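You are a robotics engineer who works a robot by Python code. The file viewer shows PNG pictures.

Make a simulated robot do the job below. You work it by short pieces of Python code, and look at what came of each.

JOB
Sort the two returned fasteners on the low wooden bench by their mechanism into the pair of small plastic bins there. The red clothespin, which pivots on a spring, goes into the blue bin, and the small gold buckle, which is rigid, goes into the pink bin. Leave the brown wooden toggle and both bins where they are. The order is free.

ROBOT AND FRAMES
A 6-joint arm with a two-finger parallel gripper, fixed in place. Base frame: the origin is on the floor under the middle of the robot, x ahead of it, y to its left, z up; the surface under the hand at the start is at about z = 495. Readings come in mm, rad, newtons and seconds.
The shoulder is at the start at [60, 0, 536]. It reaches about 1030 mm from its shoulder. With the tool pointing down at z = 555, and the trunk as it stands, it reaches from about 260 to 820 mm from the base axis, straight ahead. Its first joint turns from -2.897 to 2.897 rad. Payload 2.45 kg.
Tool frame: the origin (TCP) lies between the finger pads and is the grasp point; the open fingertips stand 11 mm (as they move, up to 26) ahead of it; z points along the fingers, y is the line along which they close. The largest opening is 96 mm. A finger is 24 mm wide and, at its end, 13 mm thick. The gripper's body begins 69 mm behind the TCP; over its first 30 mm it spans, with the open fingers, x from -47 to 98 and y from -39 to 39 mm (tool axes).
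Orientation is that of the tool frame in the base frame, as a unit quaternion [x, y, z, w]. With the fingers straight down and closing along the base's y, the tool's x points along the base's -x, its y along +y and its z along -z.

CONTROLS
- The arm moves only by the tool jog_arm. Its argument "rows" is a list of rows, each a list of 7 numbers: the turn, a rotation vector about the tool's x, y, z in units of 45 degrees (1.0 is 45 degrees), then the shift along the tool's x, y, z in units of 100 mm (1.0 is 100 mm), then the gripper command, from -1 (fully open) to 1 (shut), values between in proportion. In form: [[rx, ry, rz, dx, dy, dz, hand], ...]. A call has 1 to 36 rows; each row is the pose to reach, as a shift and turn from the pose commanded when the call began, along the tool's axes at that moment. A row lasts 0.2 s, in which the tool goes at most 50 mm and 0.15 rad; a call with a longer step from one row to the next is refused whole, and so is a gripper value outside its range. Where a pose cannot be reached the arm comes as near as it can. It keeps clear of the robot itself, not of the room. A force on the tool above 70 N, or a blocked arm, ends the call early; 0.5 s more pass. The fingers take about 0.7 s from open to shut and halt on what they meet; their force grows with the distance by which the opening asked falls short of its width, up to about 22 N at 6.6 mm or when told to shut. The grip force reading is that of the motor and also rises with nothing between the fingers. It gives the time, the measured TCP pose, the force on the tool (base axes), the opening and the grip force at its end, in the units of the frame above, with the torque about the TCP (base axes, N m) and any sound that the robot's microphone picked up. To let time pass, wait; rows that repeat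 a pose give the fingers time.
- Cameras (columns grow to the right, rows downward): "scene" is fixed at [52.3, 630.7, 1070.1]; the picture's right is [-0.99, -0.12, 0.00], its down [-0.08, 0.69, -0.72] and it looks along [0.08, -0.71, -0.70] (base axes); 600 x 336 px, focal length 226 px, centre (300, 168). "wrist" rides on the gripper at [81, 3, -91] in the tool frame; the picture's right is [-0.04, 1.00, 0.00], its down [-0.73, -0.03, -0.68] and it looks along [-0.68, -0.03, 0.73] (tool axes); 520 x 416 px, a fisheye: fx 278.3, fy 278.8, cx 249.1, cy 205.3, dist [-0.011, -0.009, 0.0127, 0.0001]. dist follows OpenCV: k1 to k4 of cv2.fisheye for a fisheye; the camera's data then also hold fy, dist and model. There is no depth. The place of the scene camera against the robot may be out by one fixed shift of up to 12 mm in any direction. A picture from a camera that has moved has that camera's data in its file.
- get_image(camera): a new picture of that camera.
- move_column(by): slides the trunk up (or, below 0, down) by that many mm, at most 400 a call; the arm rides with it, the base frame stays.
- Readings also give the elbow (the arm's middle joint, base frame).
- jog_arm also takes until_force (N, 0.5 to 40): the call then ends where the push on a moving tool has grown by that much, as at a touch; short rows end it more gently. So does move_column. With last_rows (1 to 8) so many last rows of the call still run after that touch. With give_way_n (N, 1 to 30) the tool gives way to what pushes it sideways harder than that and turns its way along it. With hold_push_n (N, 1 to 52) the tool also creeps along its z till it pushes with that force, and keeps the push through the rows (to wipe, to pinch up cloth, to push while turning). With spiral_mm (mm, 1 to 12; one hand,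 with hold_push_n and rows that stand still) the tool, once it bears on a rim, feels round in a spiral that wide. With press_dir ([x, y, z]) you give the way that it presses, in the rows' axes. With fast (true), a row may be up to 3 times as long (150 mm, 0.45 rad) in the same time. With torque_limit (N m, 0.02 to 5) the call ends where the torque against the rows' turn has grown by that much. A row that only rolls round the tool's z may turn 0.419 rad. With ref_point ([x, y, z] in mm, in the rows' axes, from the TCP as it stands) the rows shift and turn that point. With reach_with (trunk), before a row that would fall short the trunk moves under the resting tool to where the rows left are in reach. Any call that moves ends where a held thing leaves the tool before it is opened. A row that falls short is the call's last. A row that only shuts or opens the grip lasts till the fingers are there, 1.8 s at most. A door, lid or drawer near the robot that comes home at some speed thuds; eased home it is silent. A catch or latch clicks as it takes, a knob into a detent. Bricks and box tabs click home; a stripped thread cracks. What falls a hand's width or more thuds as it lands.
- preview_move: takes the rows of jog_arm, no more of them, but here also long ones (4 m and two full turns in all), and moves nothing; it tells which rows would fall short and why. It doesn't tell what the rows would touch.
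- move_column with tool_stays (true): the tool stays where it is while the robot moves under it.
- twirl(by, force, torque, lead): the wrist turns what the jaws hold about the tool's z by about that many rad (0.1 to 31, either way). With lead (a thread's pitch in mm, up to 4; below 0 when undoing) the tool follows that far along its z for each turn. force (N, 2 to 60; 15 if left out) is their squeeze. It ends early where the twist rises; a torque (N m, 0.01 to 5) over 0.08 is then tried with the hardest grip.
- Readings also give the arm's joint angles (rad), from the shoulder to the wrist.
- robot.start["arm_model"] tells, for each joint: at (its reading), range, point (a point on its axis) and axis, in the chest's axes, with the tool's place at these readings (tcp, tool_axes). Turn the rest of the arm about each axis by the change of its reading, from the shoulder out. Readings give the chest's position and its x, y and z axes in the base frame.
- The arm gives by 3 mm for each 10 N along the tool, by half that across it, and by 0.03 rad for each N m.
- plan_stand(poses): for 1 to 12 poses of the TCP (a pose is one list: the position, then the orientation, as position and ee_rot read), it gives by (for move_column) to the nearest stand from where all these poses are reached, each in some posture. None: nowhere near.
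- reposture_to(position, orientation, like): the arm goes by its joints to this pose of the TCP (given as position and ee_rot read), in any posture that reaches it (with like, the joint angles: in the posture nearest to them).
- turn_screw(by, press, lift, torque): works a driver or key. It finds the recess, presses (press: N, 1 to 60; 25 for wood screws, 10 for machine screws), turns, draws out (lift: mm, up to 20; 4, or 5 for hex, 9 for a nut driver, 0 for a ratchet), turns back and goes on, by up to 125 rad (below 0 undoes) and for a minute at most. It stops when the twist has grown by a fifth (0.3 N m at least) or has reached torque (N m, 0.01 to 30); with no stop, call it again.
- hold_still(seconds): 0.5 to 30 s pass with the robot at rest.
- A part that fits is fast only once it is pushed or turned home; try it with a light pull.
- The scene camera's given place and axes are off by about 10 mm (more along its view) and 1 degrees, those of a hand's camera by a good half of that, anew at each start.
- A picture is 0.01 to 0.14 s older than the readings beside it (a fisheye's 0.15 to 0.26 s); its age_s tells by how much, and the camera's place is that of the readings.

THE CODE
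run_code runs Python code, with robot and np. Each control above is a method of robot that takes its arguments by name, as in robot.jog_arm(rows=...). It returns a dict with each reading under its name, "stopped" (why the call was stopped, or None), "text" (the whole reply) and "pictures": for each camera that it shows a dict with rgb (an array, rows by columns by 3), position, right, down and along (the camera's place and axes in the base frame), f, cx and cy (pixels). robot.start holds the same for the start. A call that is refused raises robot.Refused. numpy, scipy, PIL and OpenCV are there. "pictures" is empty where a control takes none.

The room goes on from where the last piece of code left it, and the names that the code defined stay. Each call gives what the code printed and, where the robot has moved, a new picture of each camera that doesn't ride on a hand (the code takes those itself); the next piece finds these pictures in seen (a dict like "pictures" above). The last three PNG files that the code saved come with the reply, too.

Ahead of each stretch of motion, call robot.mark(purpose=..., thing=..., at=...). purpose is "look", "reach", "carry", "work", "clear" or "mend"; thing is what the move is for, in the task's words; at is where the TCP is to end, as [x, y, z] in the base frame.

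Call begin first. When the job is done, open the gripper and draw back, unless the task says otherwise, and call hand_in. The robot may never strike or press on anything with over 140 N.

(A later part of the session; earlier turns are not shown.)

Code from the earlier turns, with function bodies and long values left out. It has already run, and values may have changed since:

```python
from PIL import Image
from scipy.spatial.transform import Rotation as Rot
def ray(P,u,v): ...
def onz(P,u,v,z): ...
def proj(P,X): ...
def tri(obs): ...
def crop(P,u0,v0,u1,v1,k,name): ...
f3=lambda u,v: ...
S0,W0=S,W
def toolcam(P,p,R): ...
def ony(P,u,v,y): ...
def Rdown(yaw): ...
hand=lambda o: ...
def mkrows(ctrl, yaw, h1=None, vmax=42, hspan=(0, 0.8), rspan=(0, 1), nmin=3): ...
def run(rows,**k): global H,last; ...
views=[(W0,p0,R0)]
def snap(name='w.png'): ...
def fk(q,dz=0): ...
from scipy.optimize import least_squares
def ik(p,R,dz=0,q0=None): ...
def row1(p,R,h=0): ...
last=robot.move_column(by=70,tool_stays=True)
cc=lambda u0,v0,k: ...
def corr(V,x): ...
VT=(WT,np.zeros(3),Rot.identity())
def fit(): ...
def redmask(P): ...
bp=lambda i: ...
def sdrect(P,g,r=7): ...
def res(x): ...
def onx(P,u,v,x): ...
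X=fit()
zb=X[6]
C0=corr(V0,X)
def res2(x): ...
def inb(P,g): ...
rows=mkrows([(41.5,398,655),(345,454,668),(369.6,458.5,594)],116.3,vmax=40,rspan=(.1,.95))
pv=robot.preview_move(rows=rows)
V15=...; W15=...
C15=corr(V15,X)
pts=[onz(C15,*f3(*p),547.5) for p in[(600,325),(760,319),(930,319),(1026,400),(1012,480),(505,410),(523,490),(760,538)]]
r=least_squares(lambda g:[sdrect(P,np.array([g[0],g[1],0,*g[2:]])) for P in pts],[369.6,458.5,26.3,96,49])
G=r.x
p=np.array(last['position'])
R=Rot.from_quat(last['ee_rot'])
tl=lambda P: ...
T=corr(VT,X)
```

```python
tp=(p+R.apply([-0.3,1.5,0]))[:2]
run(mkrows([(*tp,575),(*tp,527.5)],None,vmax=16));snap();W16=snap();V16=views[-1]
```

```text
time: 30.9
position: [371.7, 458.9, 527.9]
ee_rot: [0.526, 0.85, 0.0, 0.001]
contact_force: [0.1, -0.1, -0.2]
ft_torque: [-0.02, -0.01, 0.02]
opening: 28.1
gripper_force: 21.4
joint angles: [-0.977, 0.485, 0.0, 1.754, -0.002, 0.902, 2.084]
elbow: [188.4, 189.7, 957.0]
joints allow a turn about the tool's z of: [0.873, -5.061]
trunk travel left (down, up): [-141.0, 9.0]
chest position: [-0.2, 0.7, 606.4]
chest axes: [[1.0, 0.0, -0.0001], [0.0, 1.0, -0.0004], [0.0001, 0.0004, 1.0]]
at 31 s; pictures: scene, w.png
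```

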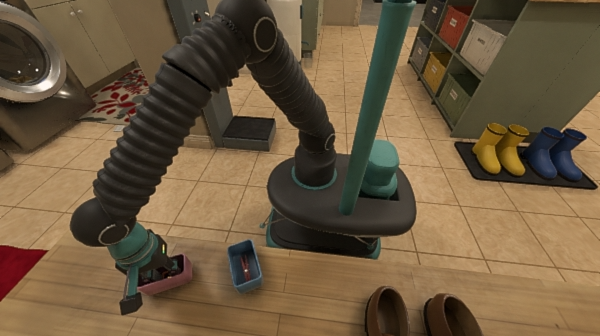

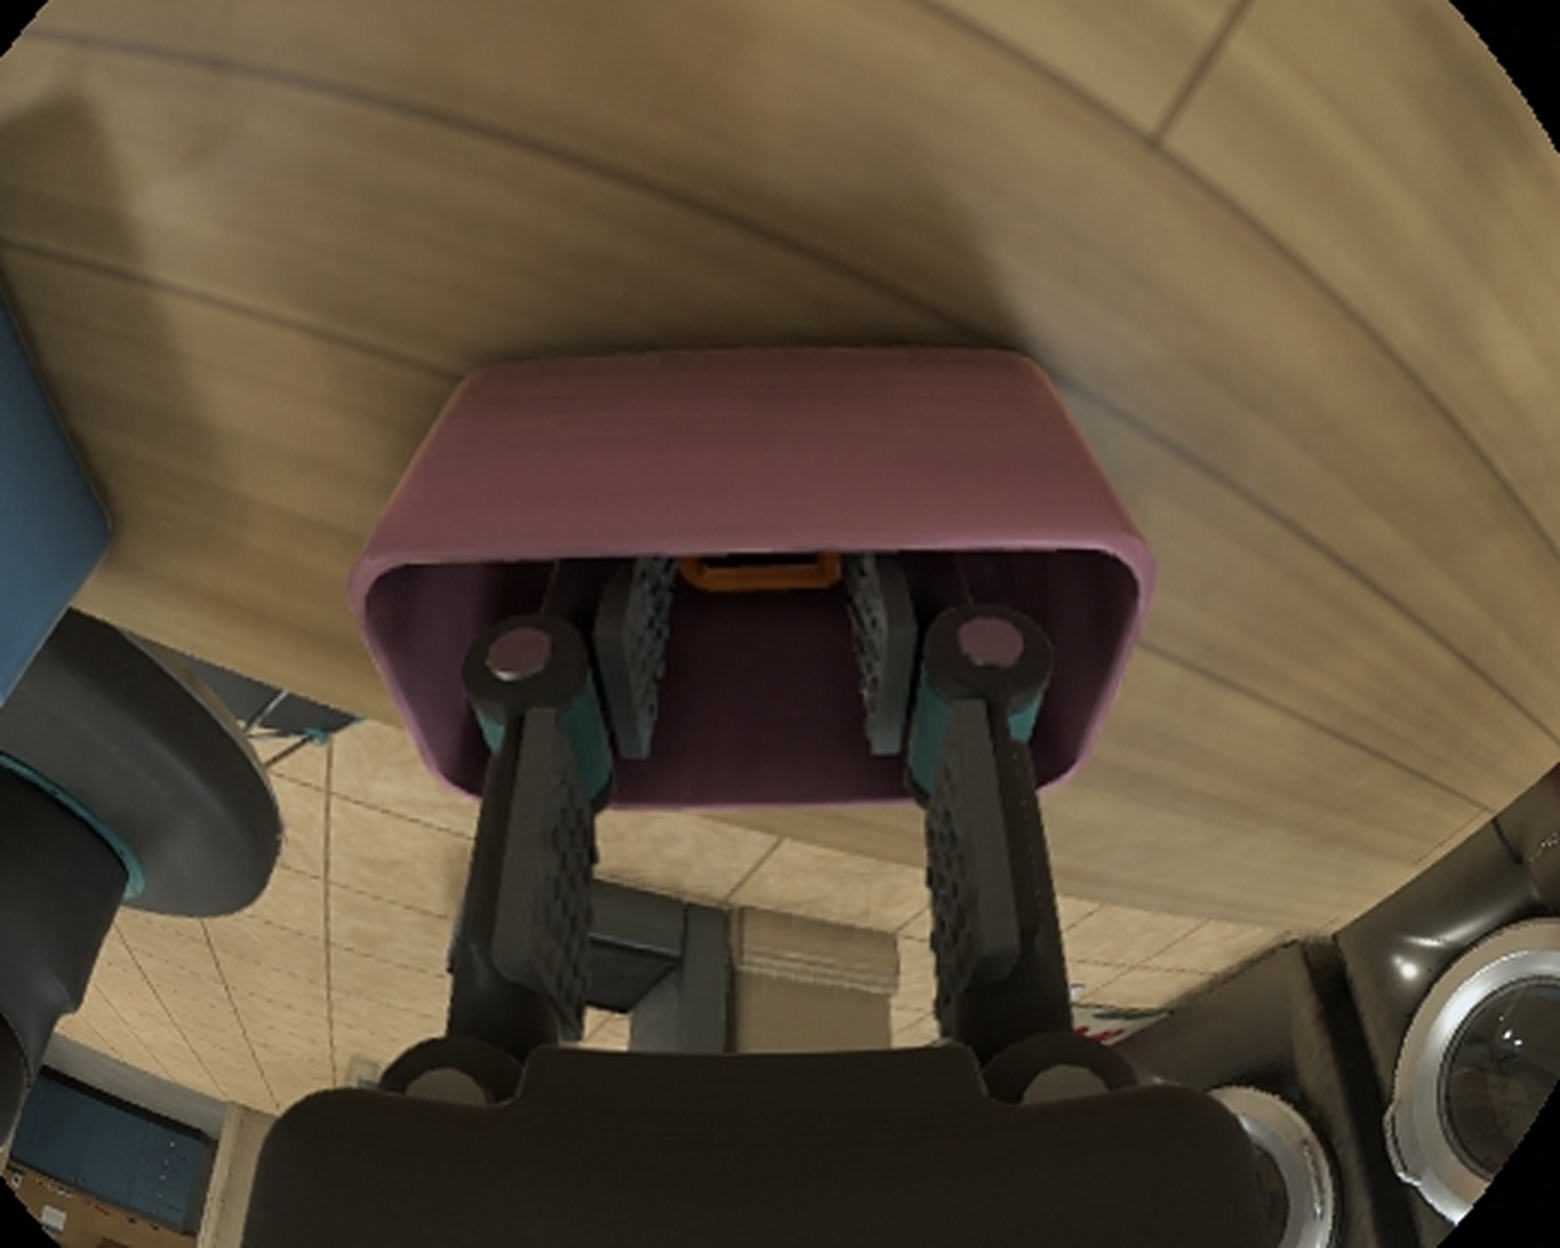

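```python
robot.mark(purpose='clear',thing='small gold buckle',at=[371,459,690])
run([[0,0,0,0,0,0,hand(35)]]);W17=snap()
```

```text
time: 31.7
position: [371.6, 459.1, 527.9]
ee_rot: [0.526, 0.85, 0.0, 0.001]
contact_force: [0.1, 0.6, -0.1]
mean force: [0.04, 0.17, -0.08]
ft_torque: [0.01, 0.04, -0.02]
opening: 35.2
gripper_force: 0.2
joint angles: [-0.977, 0.485, 0.0, 1.752, -0.002, 0.902, 2.084]
elbow: [188.4, 189.7, 957.0]
joints allow a turn about the tool's z of: [0.873, -5.061]
trunk travel left (down, up): [-141.0, 9.0]
chest position: [-0.2, 0.6, 606.4]
chest axes: [[1.0, 0.0, 0.0], [0.0, 1.0, -0.0003], [0.0, 0.0003, 1.0]]
at 32 s; pictures: scene, w.png
```

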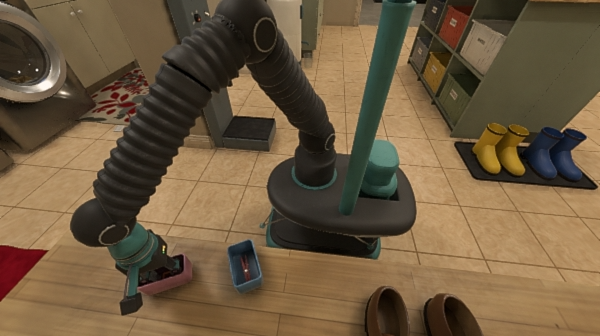

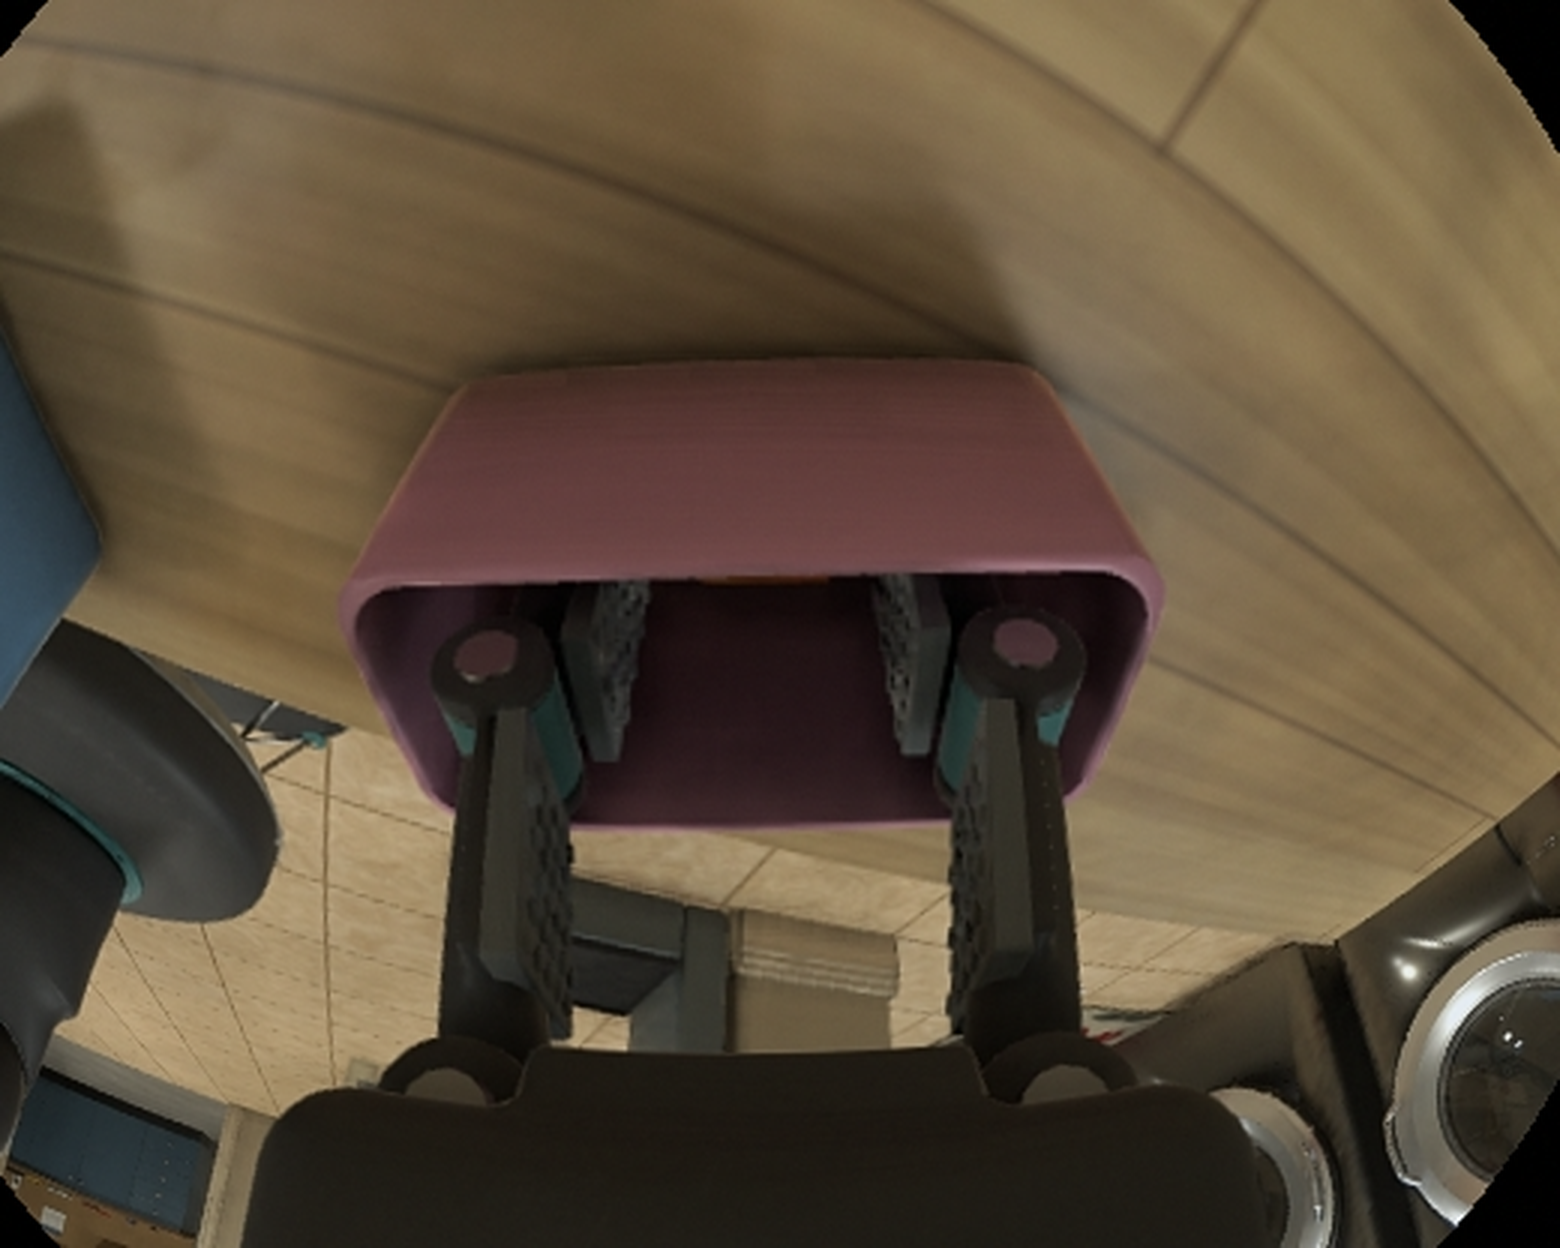

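```python
run(mkrows([(371.6,459.1,640),(371.6,459.1,690),(388,426,725)],None,-1.0,vmax=30,hspan=(.45,.97)))
snap();W18=snap();V18=views[-1]
S3=robot.get_image(camera='scene')['pictures']['scene']
C18=corr(V18,X);u,v=proj(C18,[370,459,520]).astype(int);crop(W18,u-70,v-50,u+70,v+50,9,'a.png')
print('toggle expected at',proj(C18,onz(C0,*f3(1241,258),499))*3)
Image.fromarray(np.vstack([S0['rgb'][225:336,110:500],S3['rgb'][225:336,110:500]])).resize((1560,888),Image.LANCZOS).save('s.png')
```

```text
time: 34.3
position: [387.3, 427.3, 724.5]
ee_rot: [0.526, 0.851, -0.001, 0.003]
contact_force: [0.4, -0.3, 0.2]
ft_torque: [-0.01, 0.02, 0.01]
opening: 95.9
gripper_force: 0.0
joint angles: [-0.918, 0.284, 0.0, 1.515, -0.005, 1.342, 2.026]
elbow: [153.4, 121.4, 993.7]
joints allow a turn about the tool's z of: [0.873, -4.887]
trunk travel left (down, up): [-141.0, 9.0]
chest position: [-0.2, 0.6, 606.4]
chest axes: [[1.0, 0.0, -0.0001], [0.0, 1.0, -0.0003], [0.0001, 0.0003, 1.0]]
toggle expected at [ 932.3 -536.6]
at 34 s; pictures: scene, w.png, a.png, s.png
```

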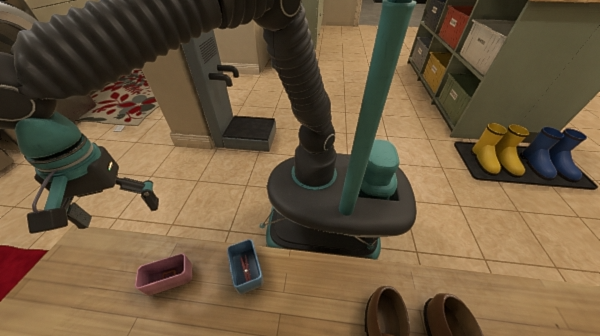

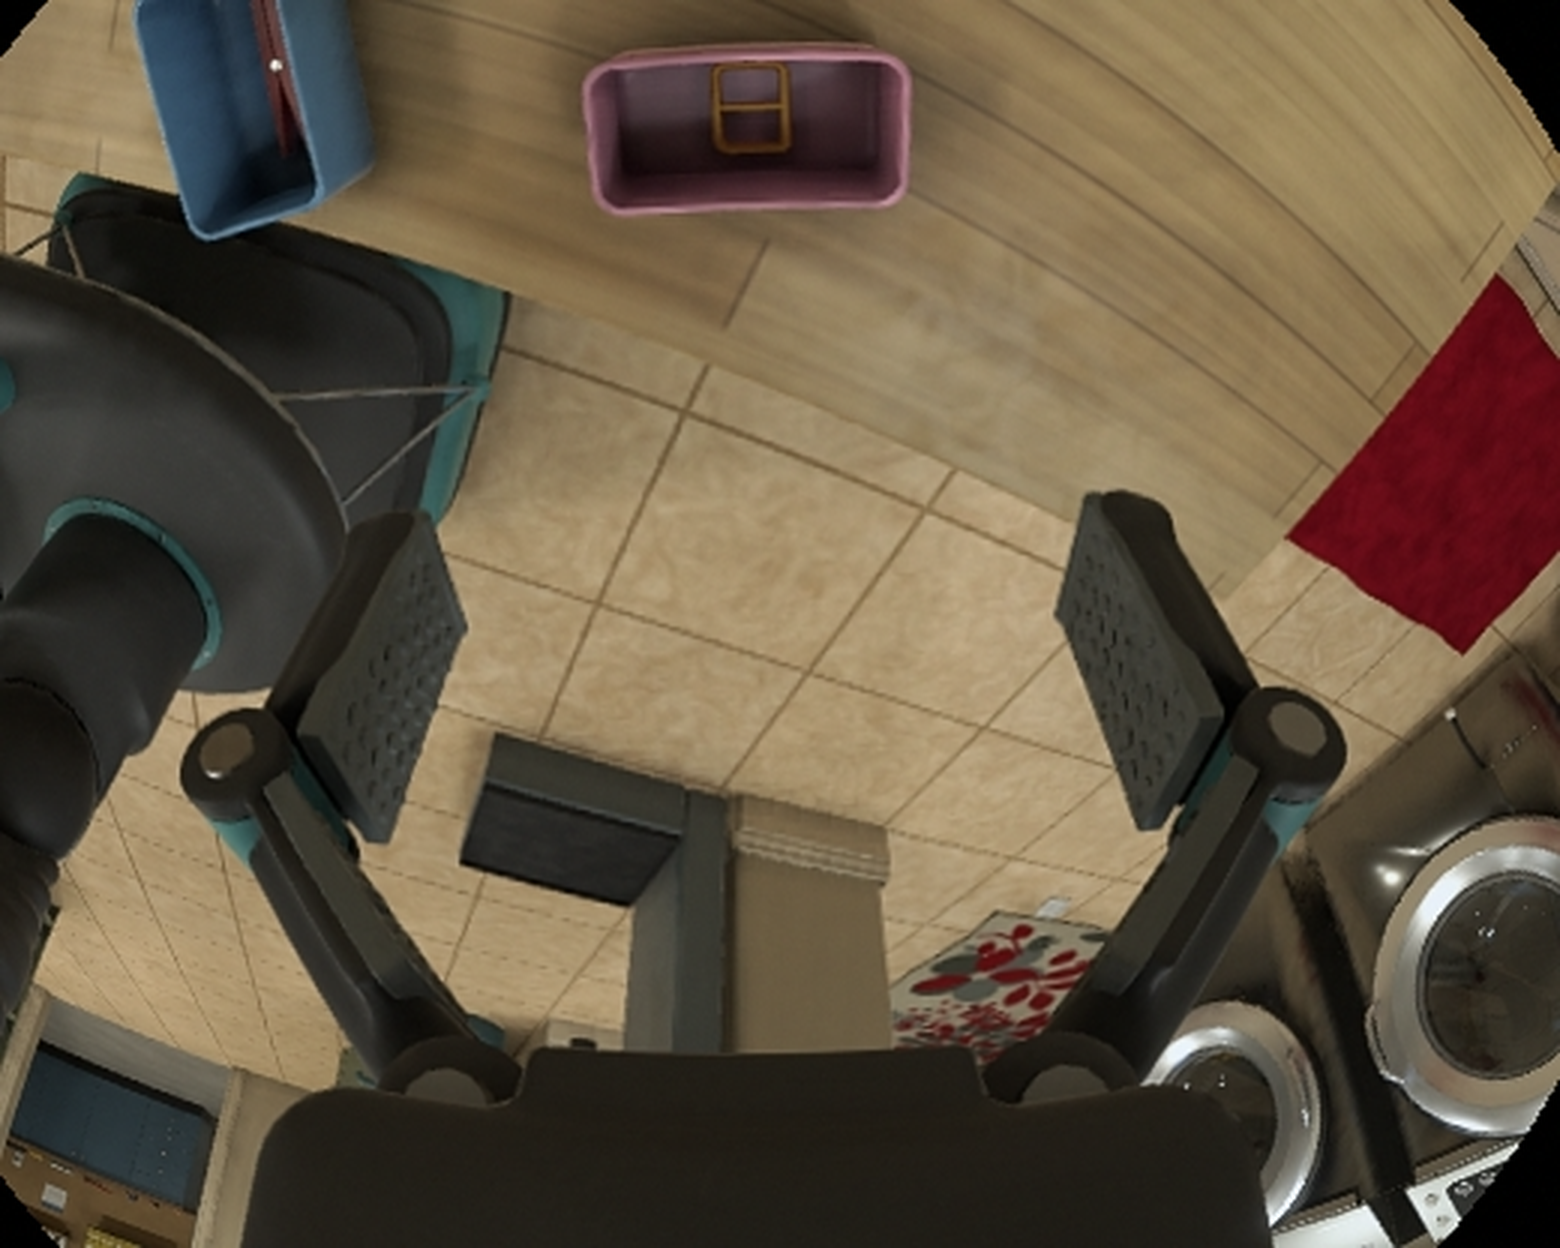

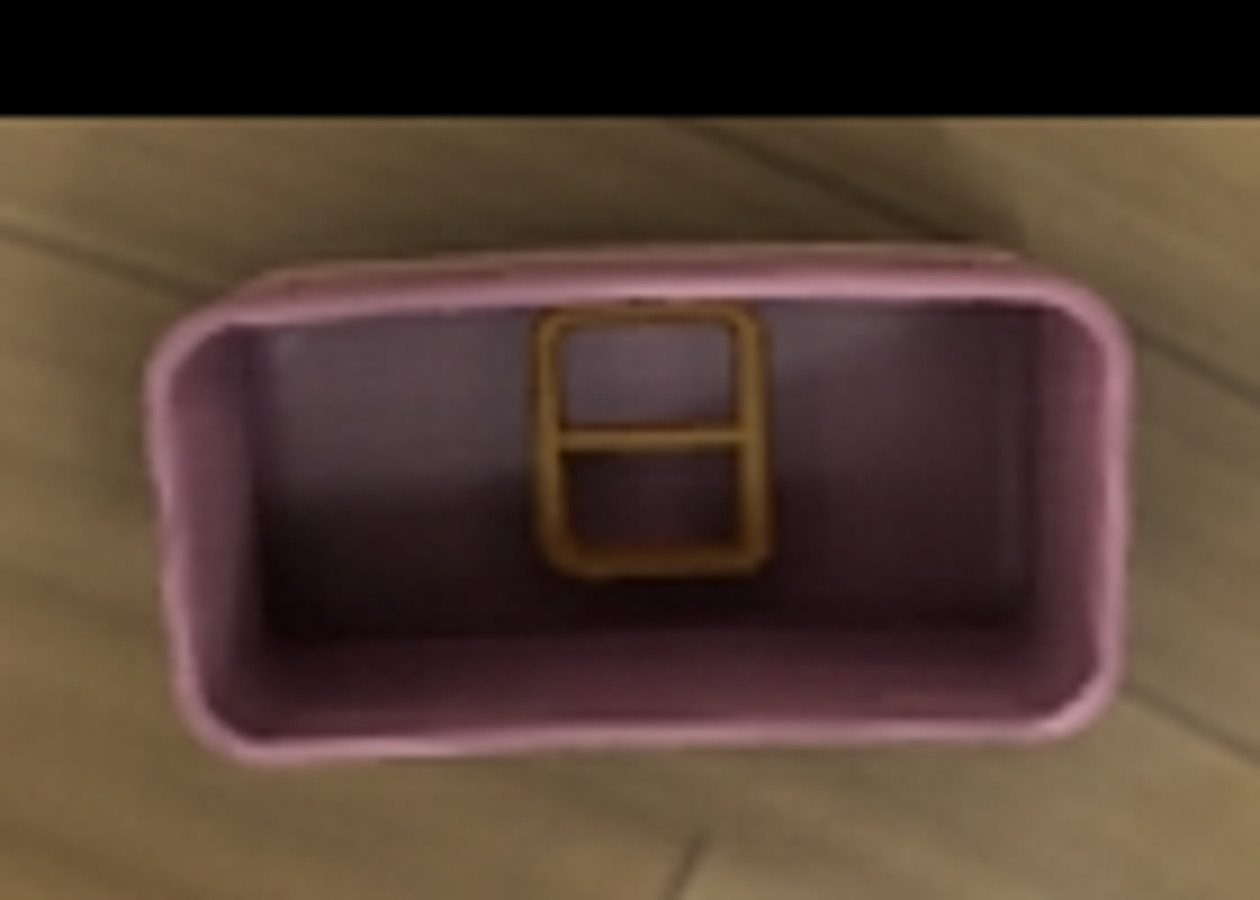

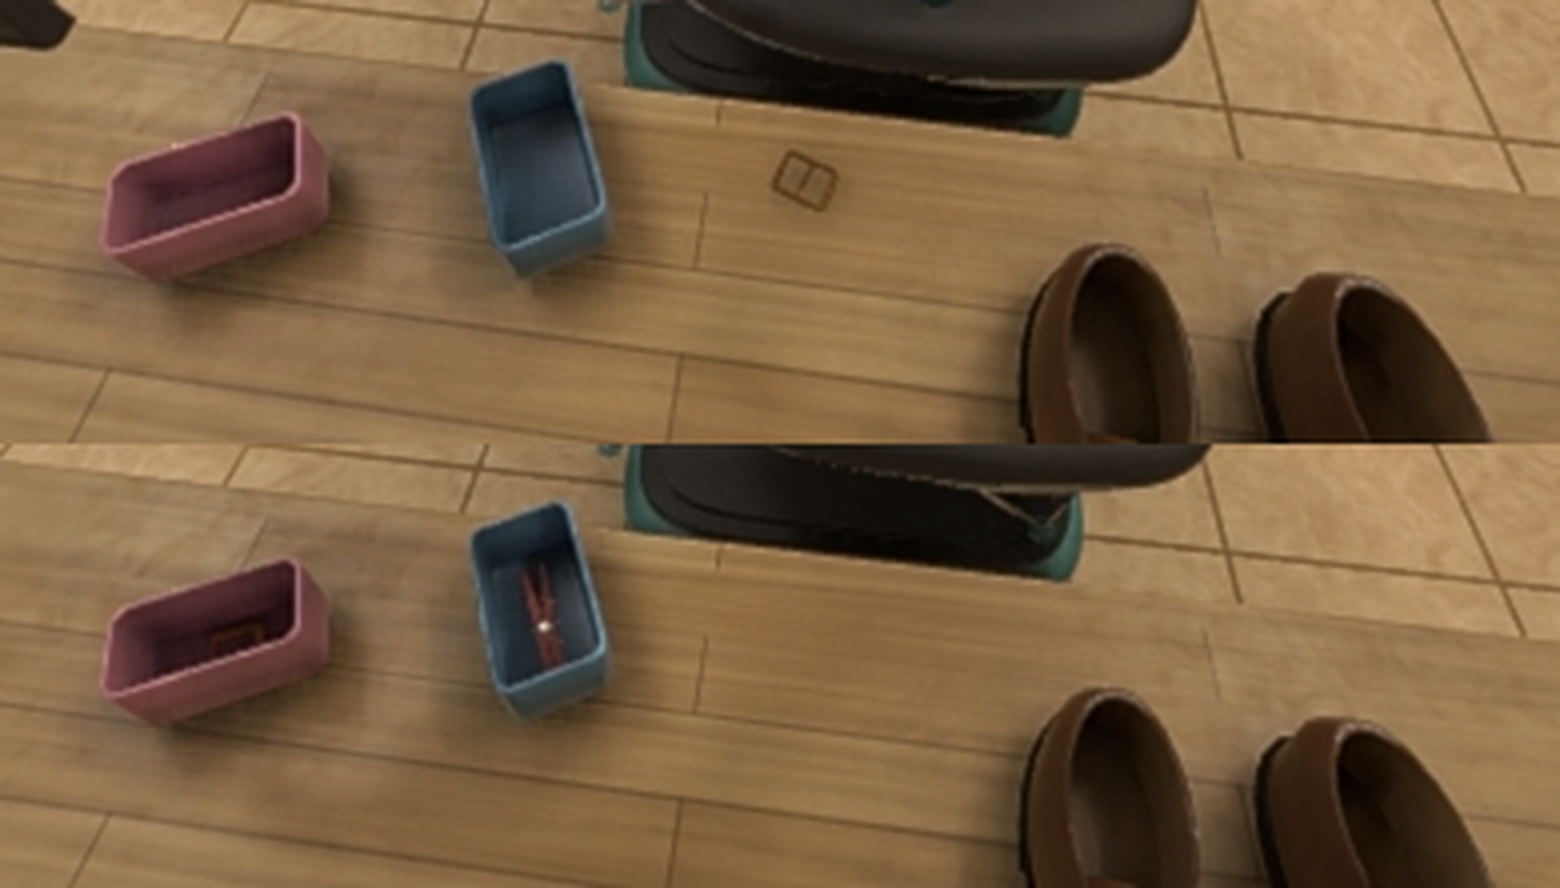

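Request:
hand_in()

```text
Handed in.
```

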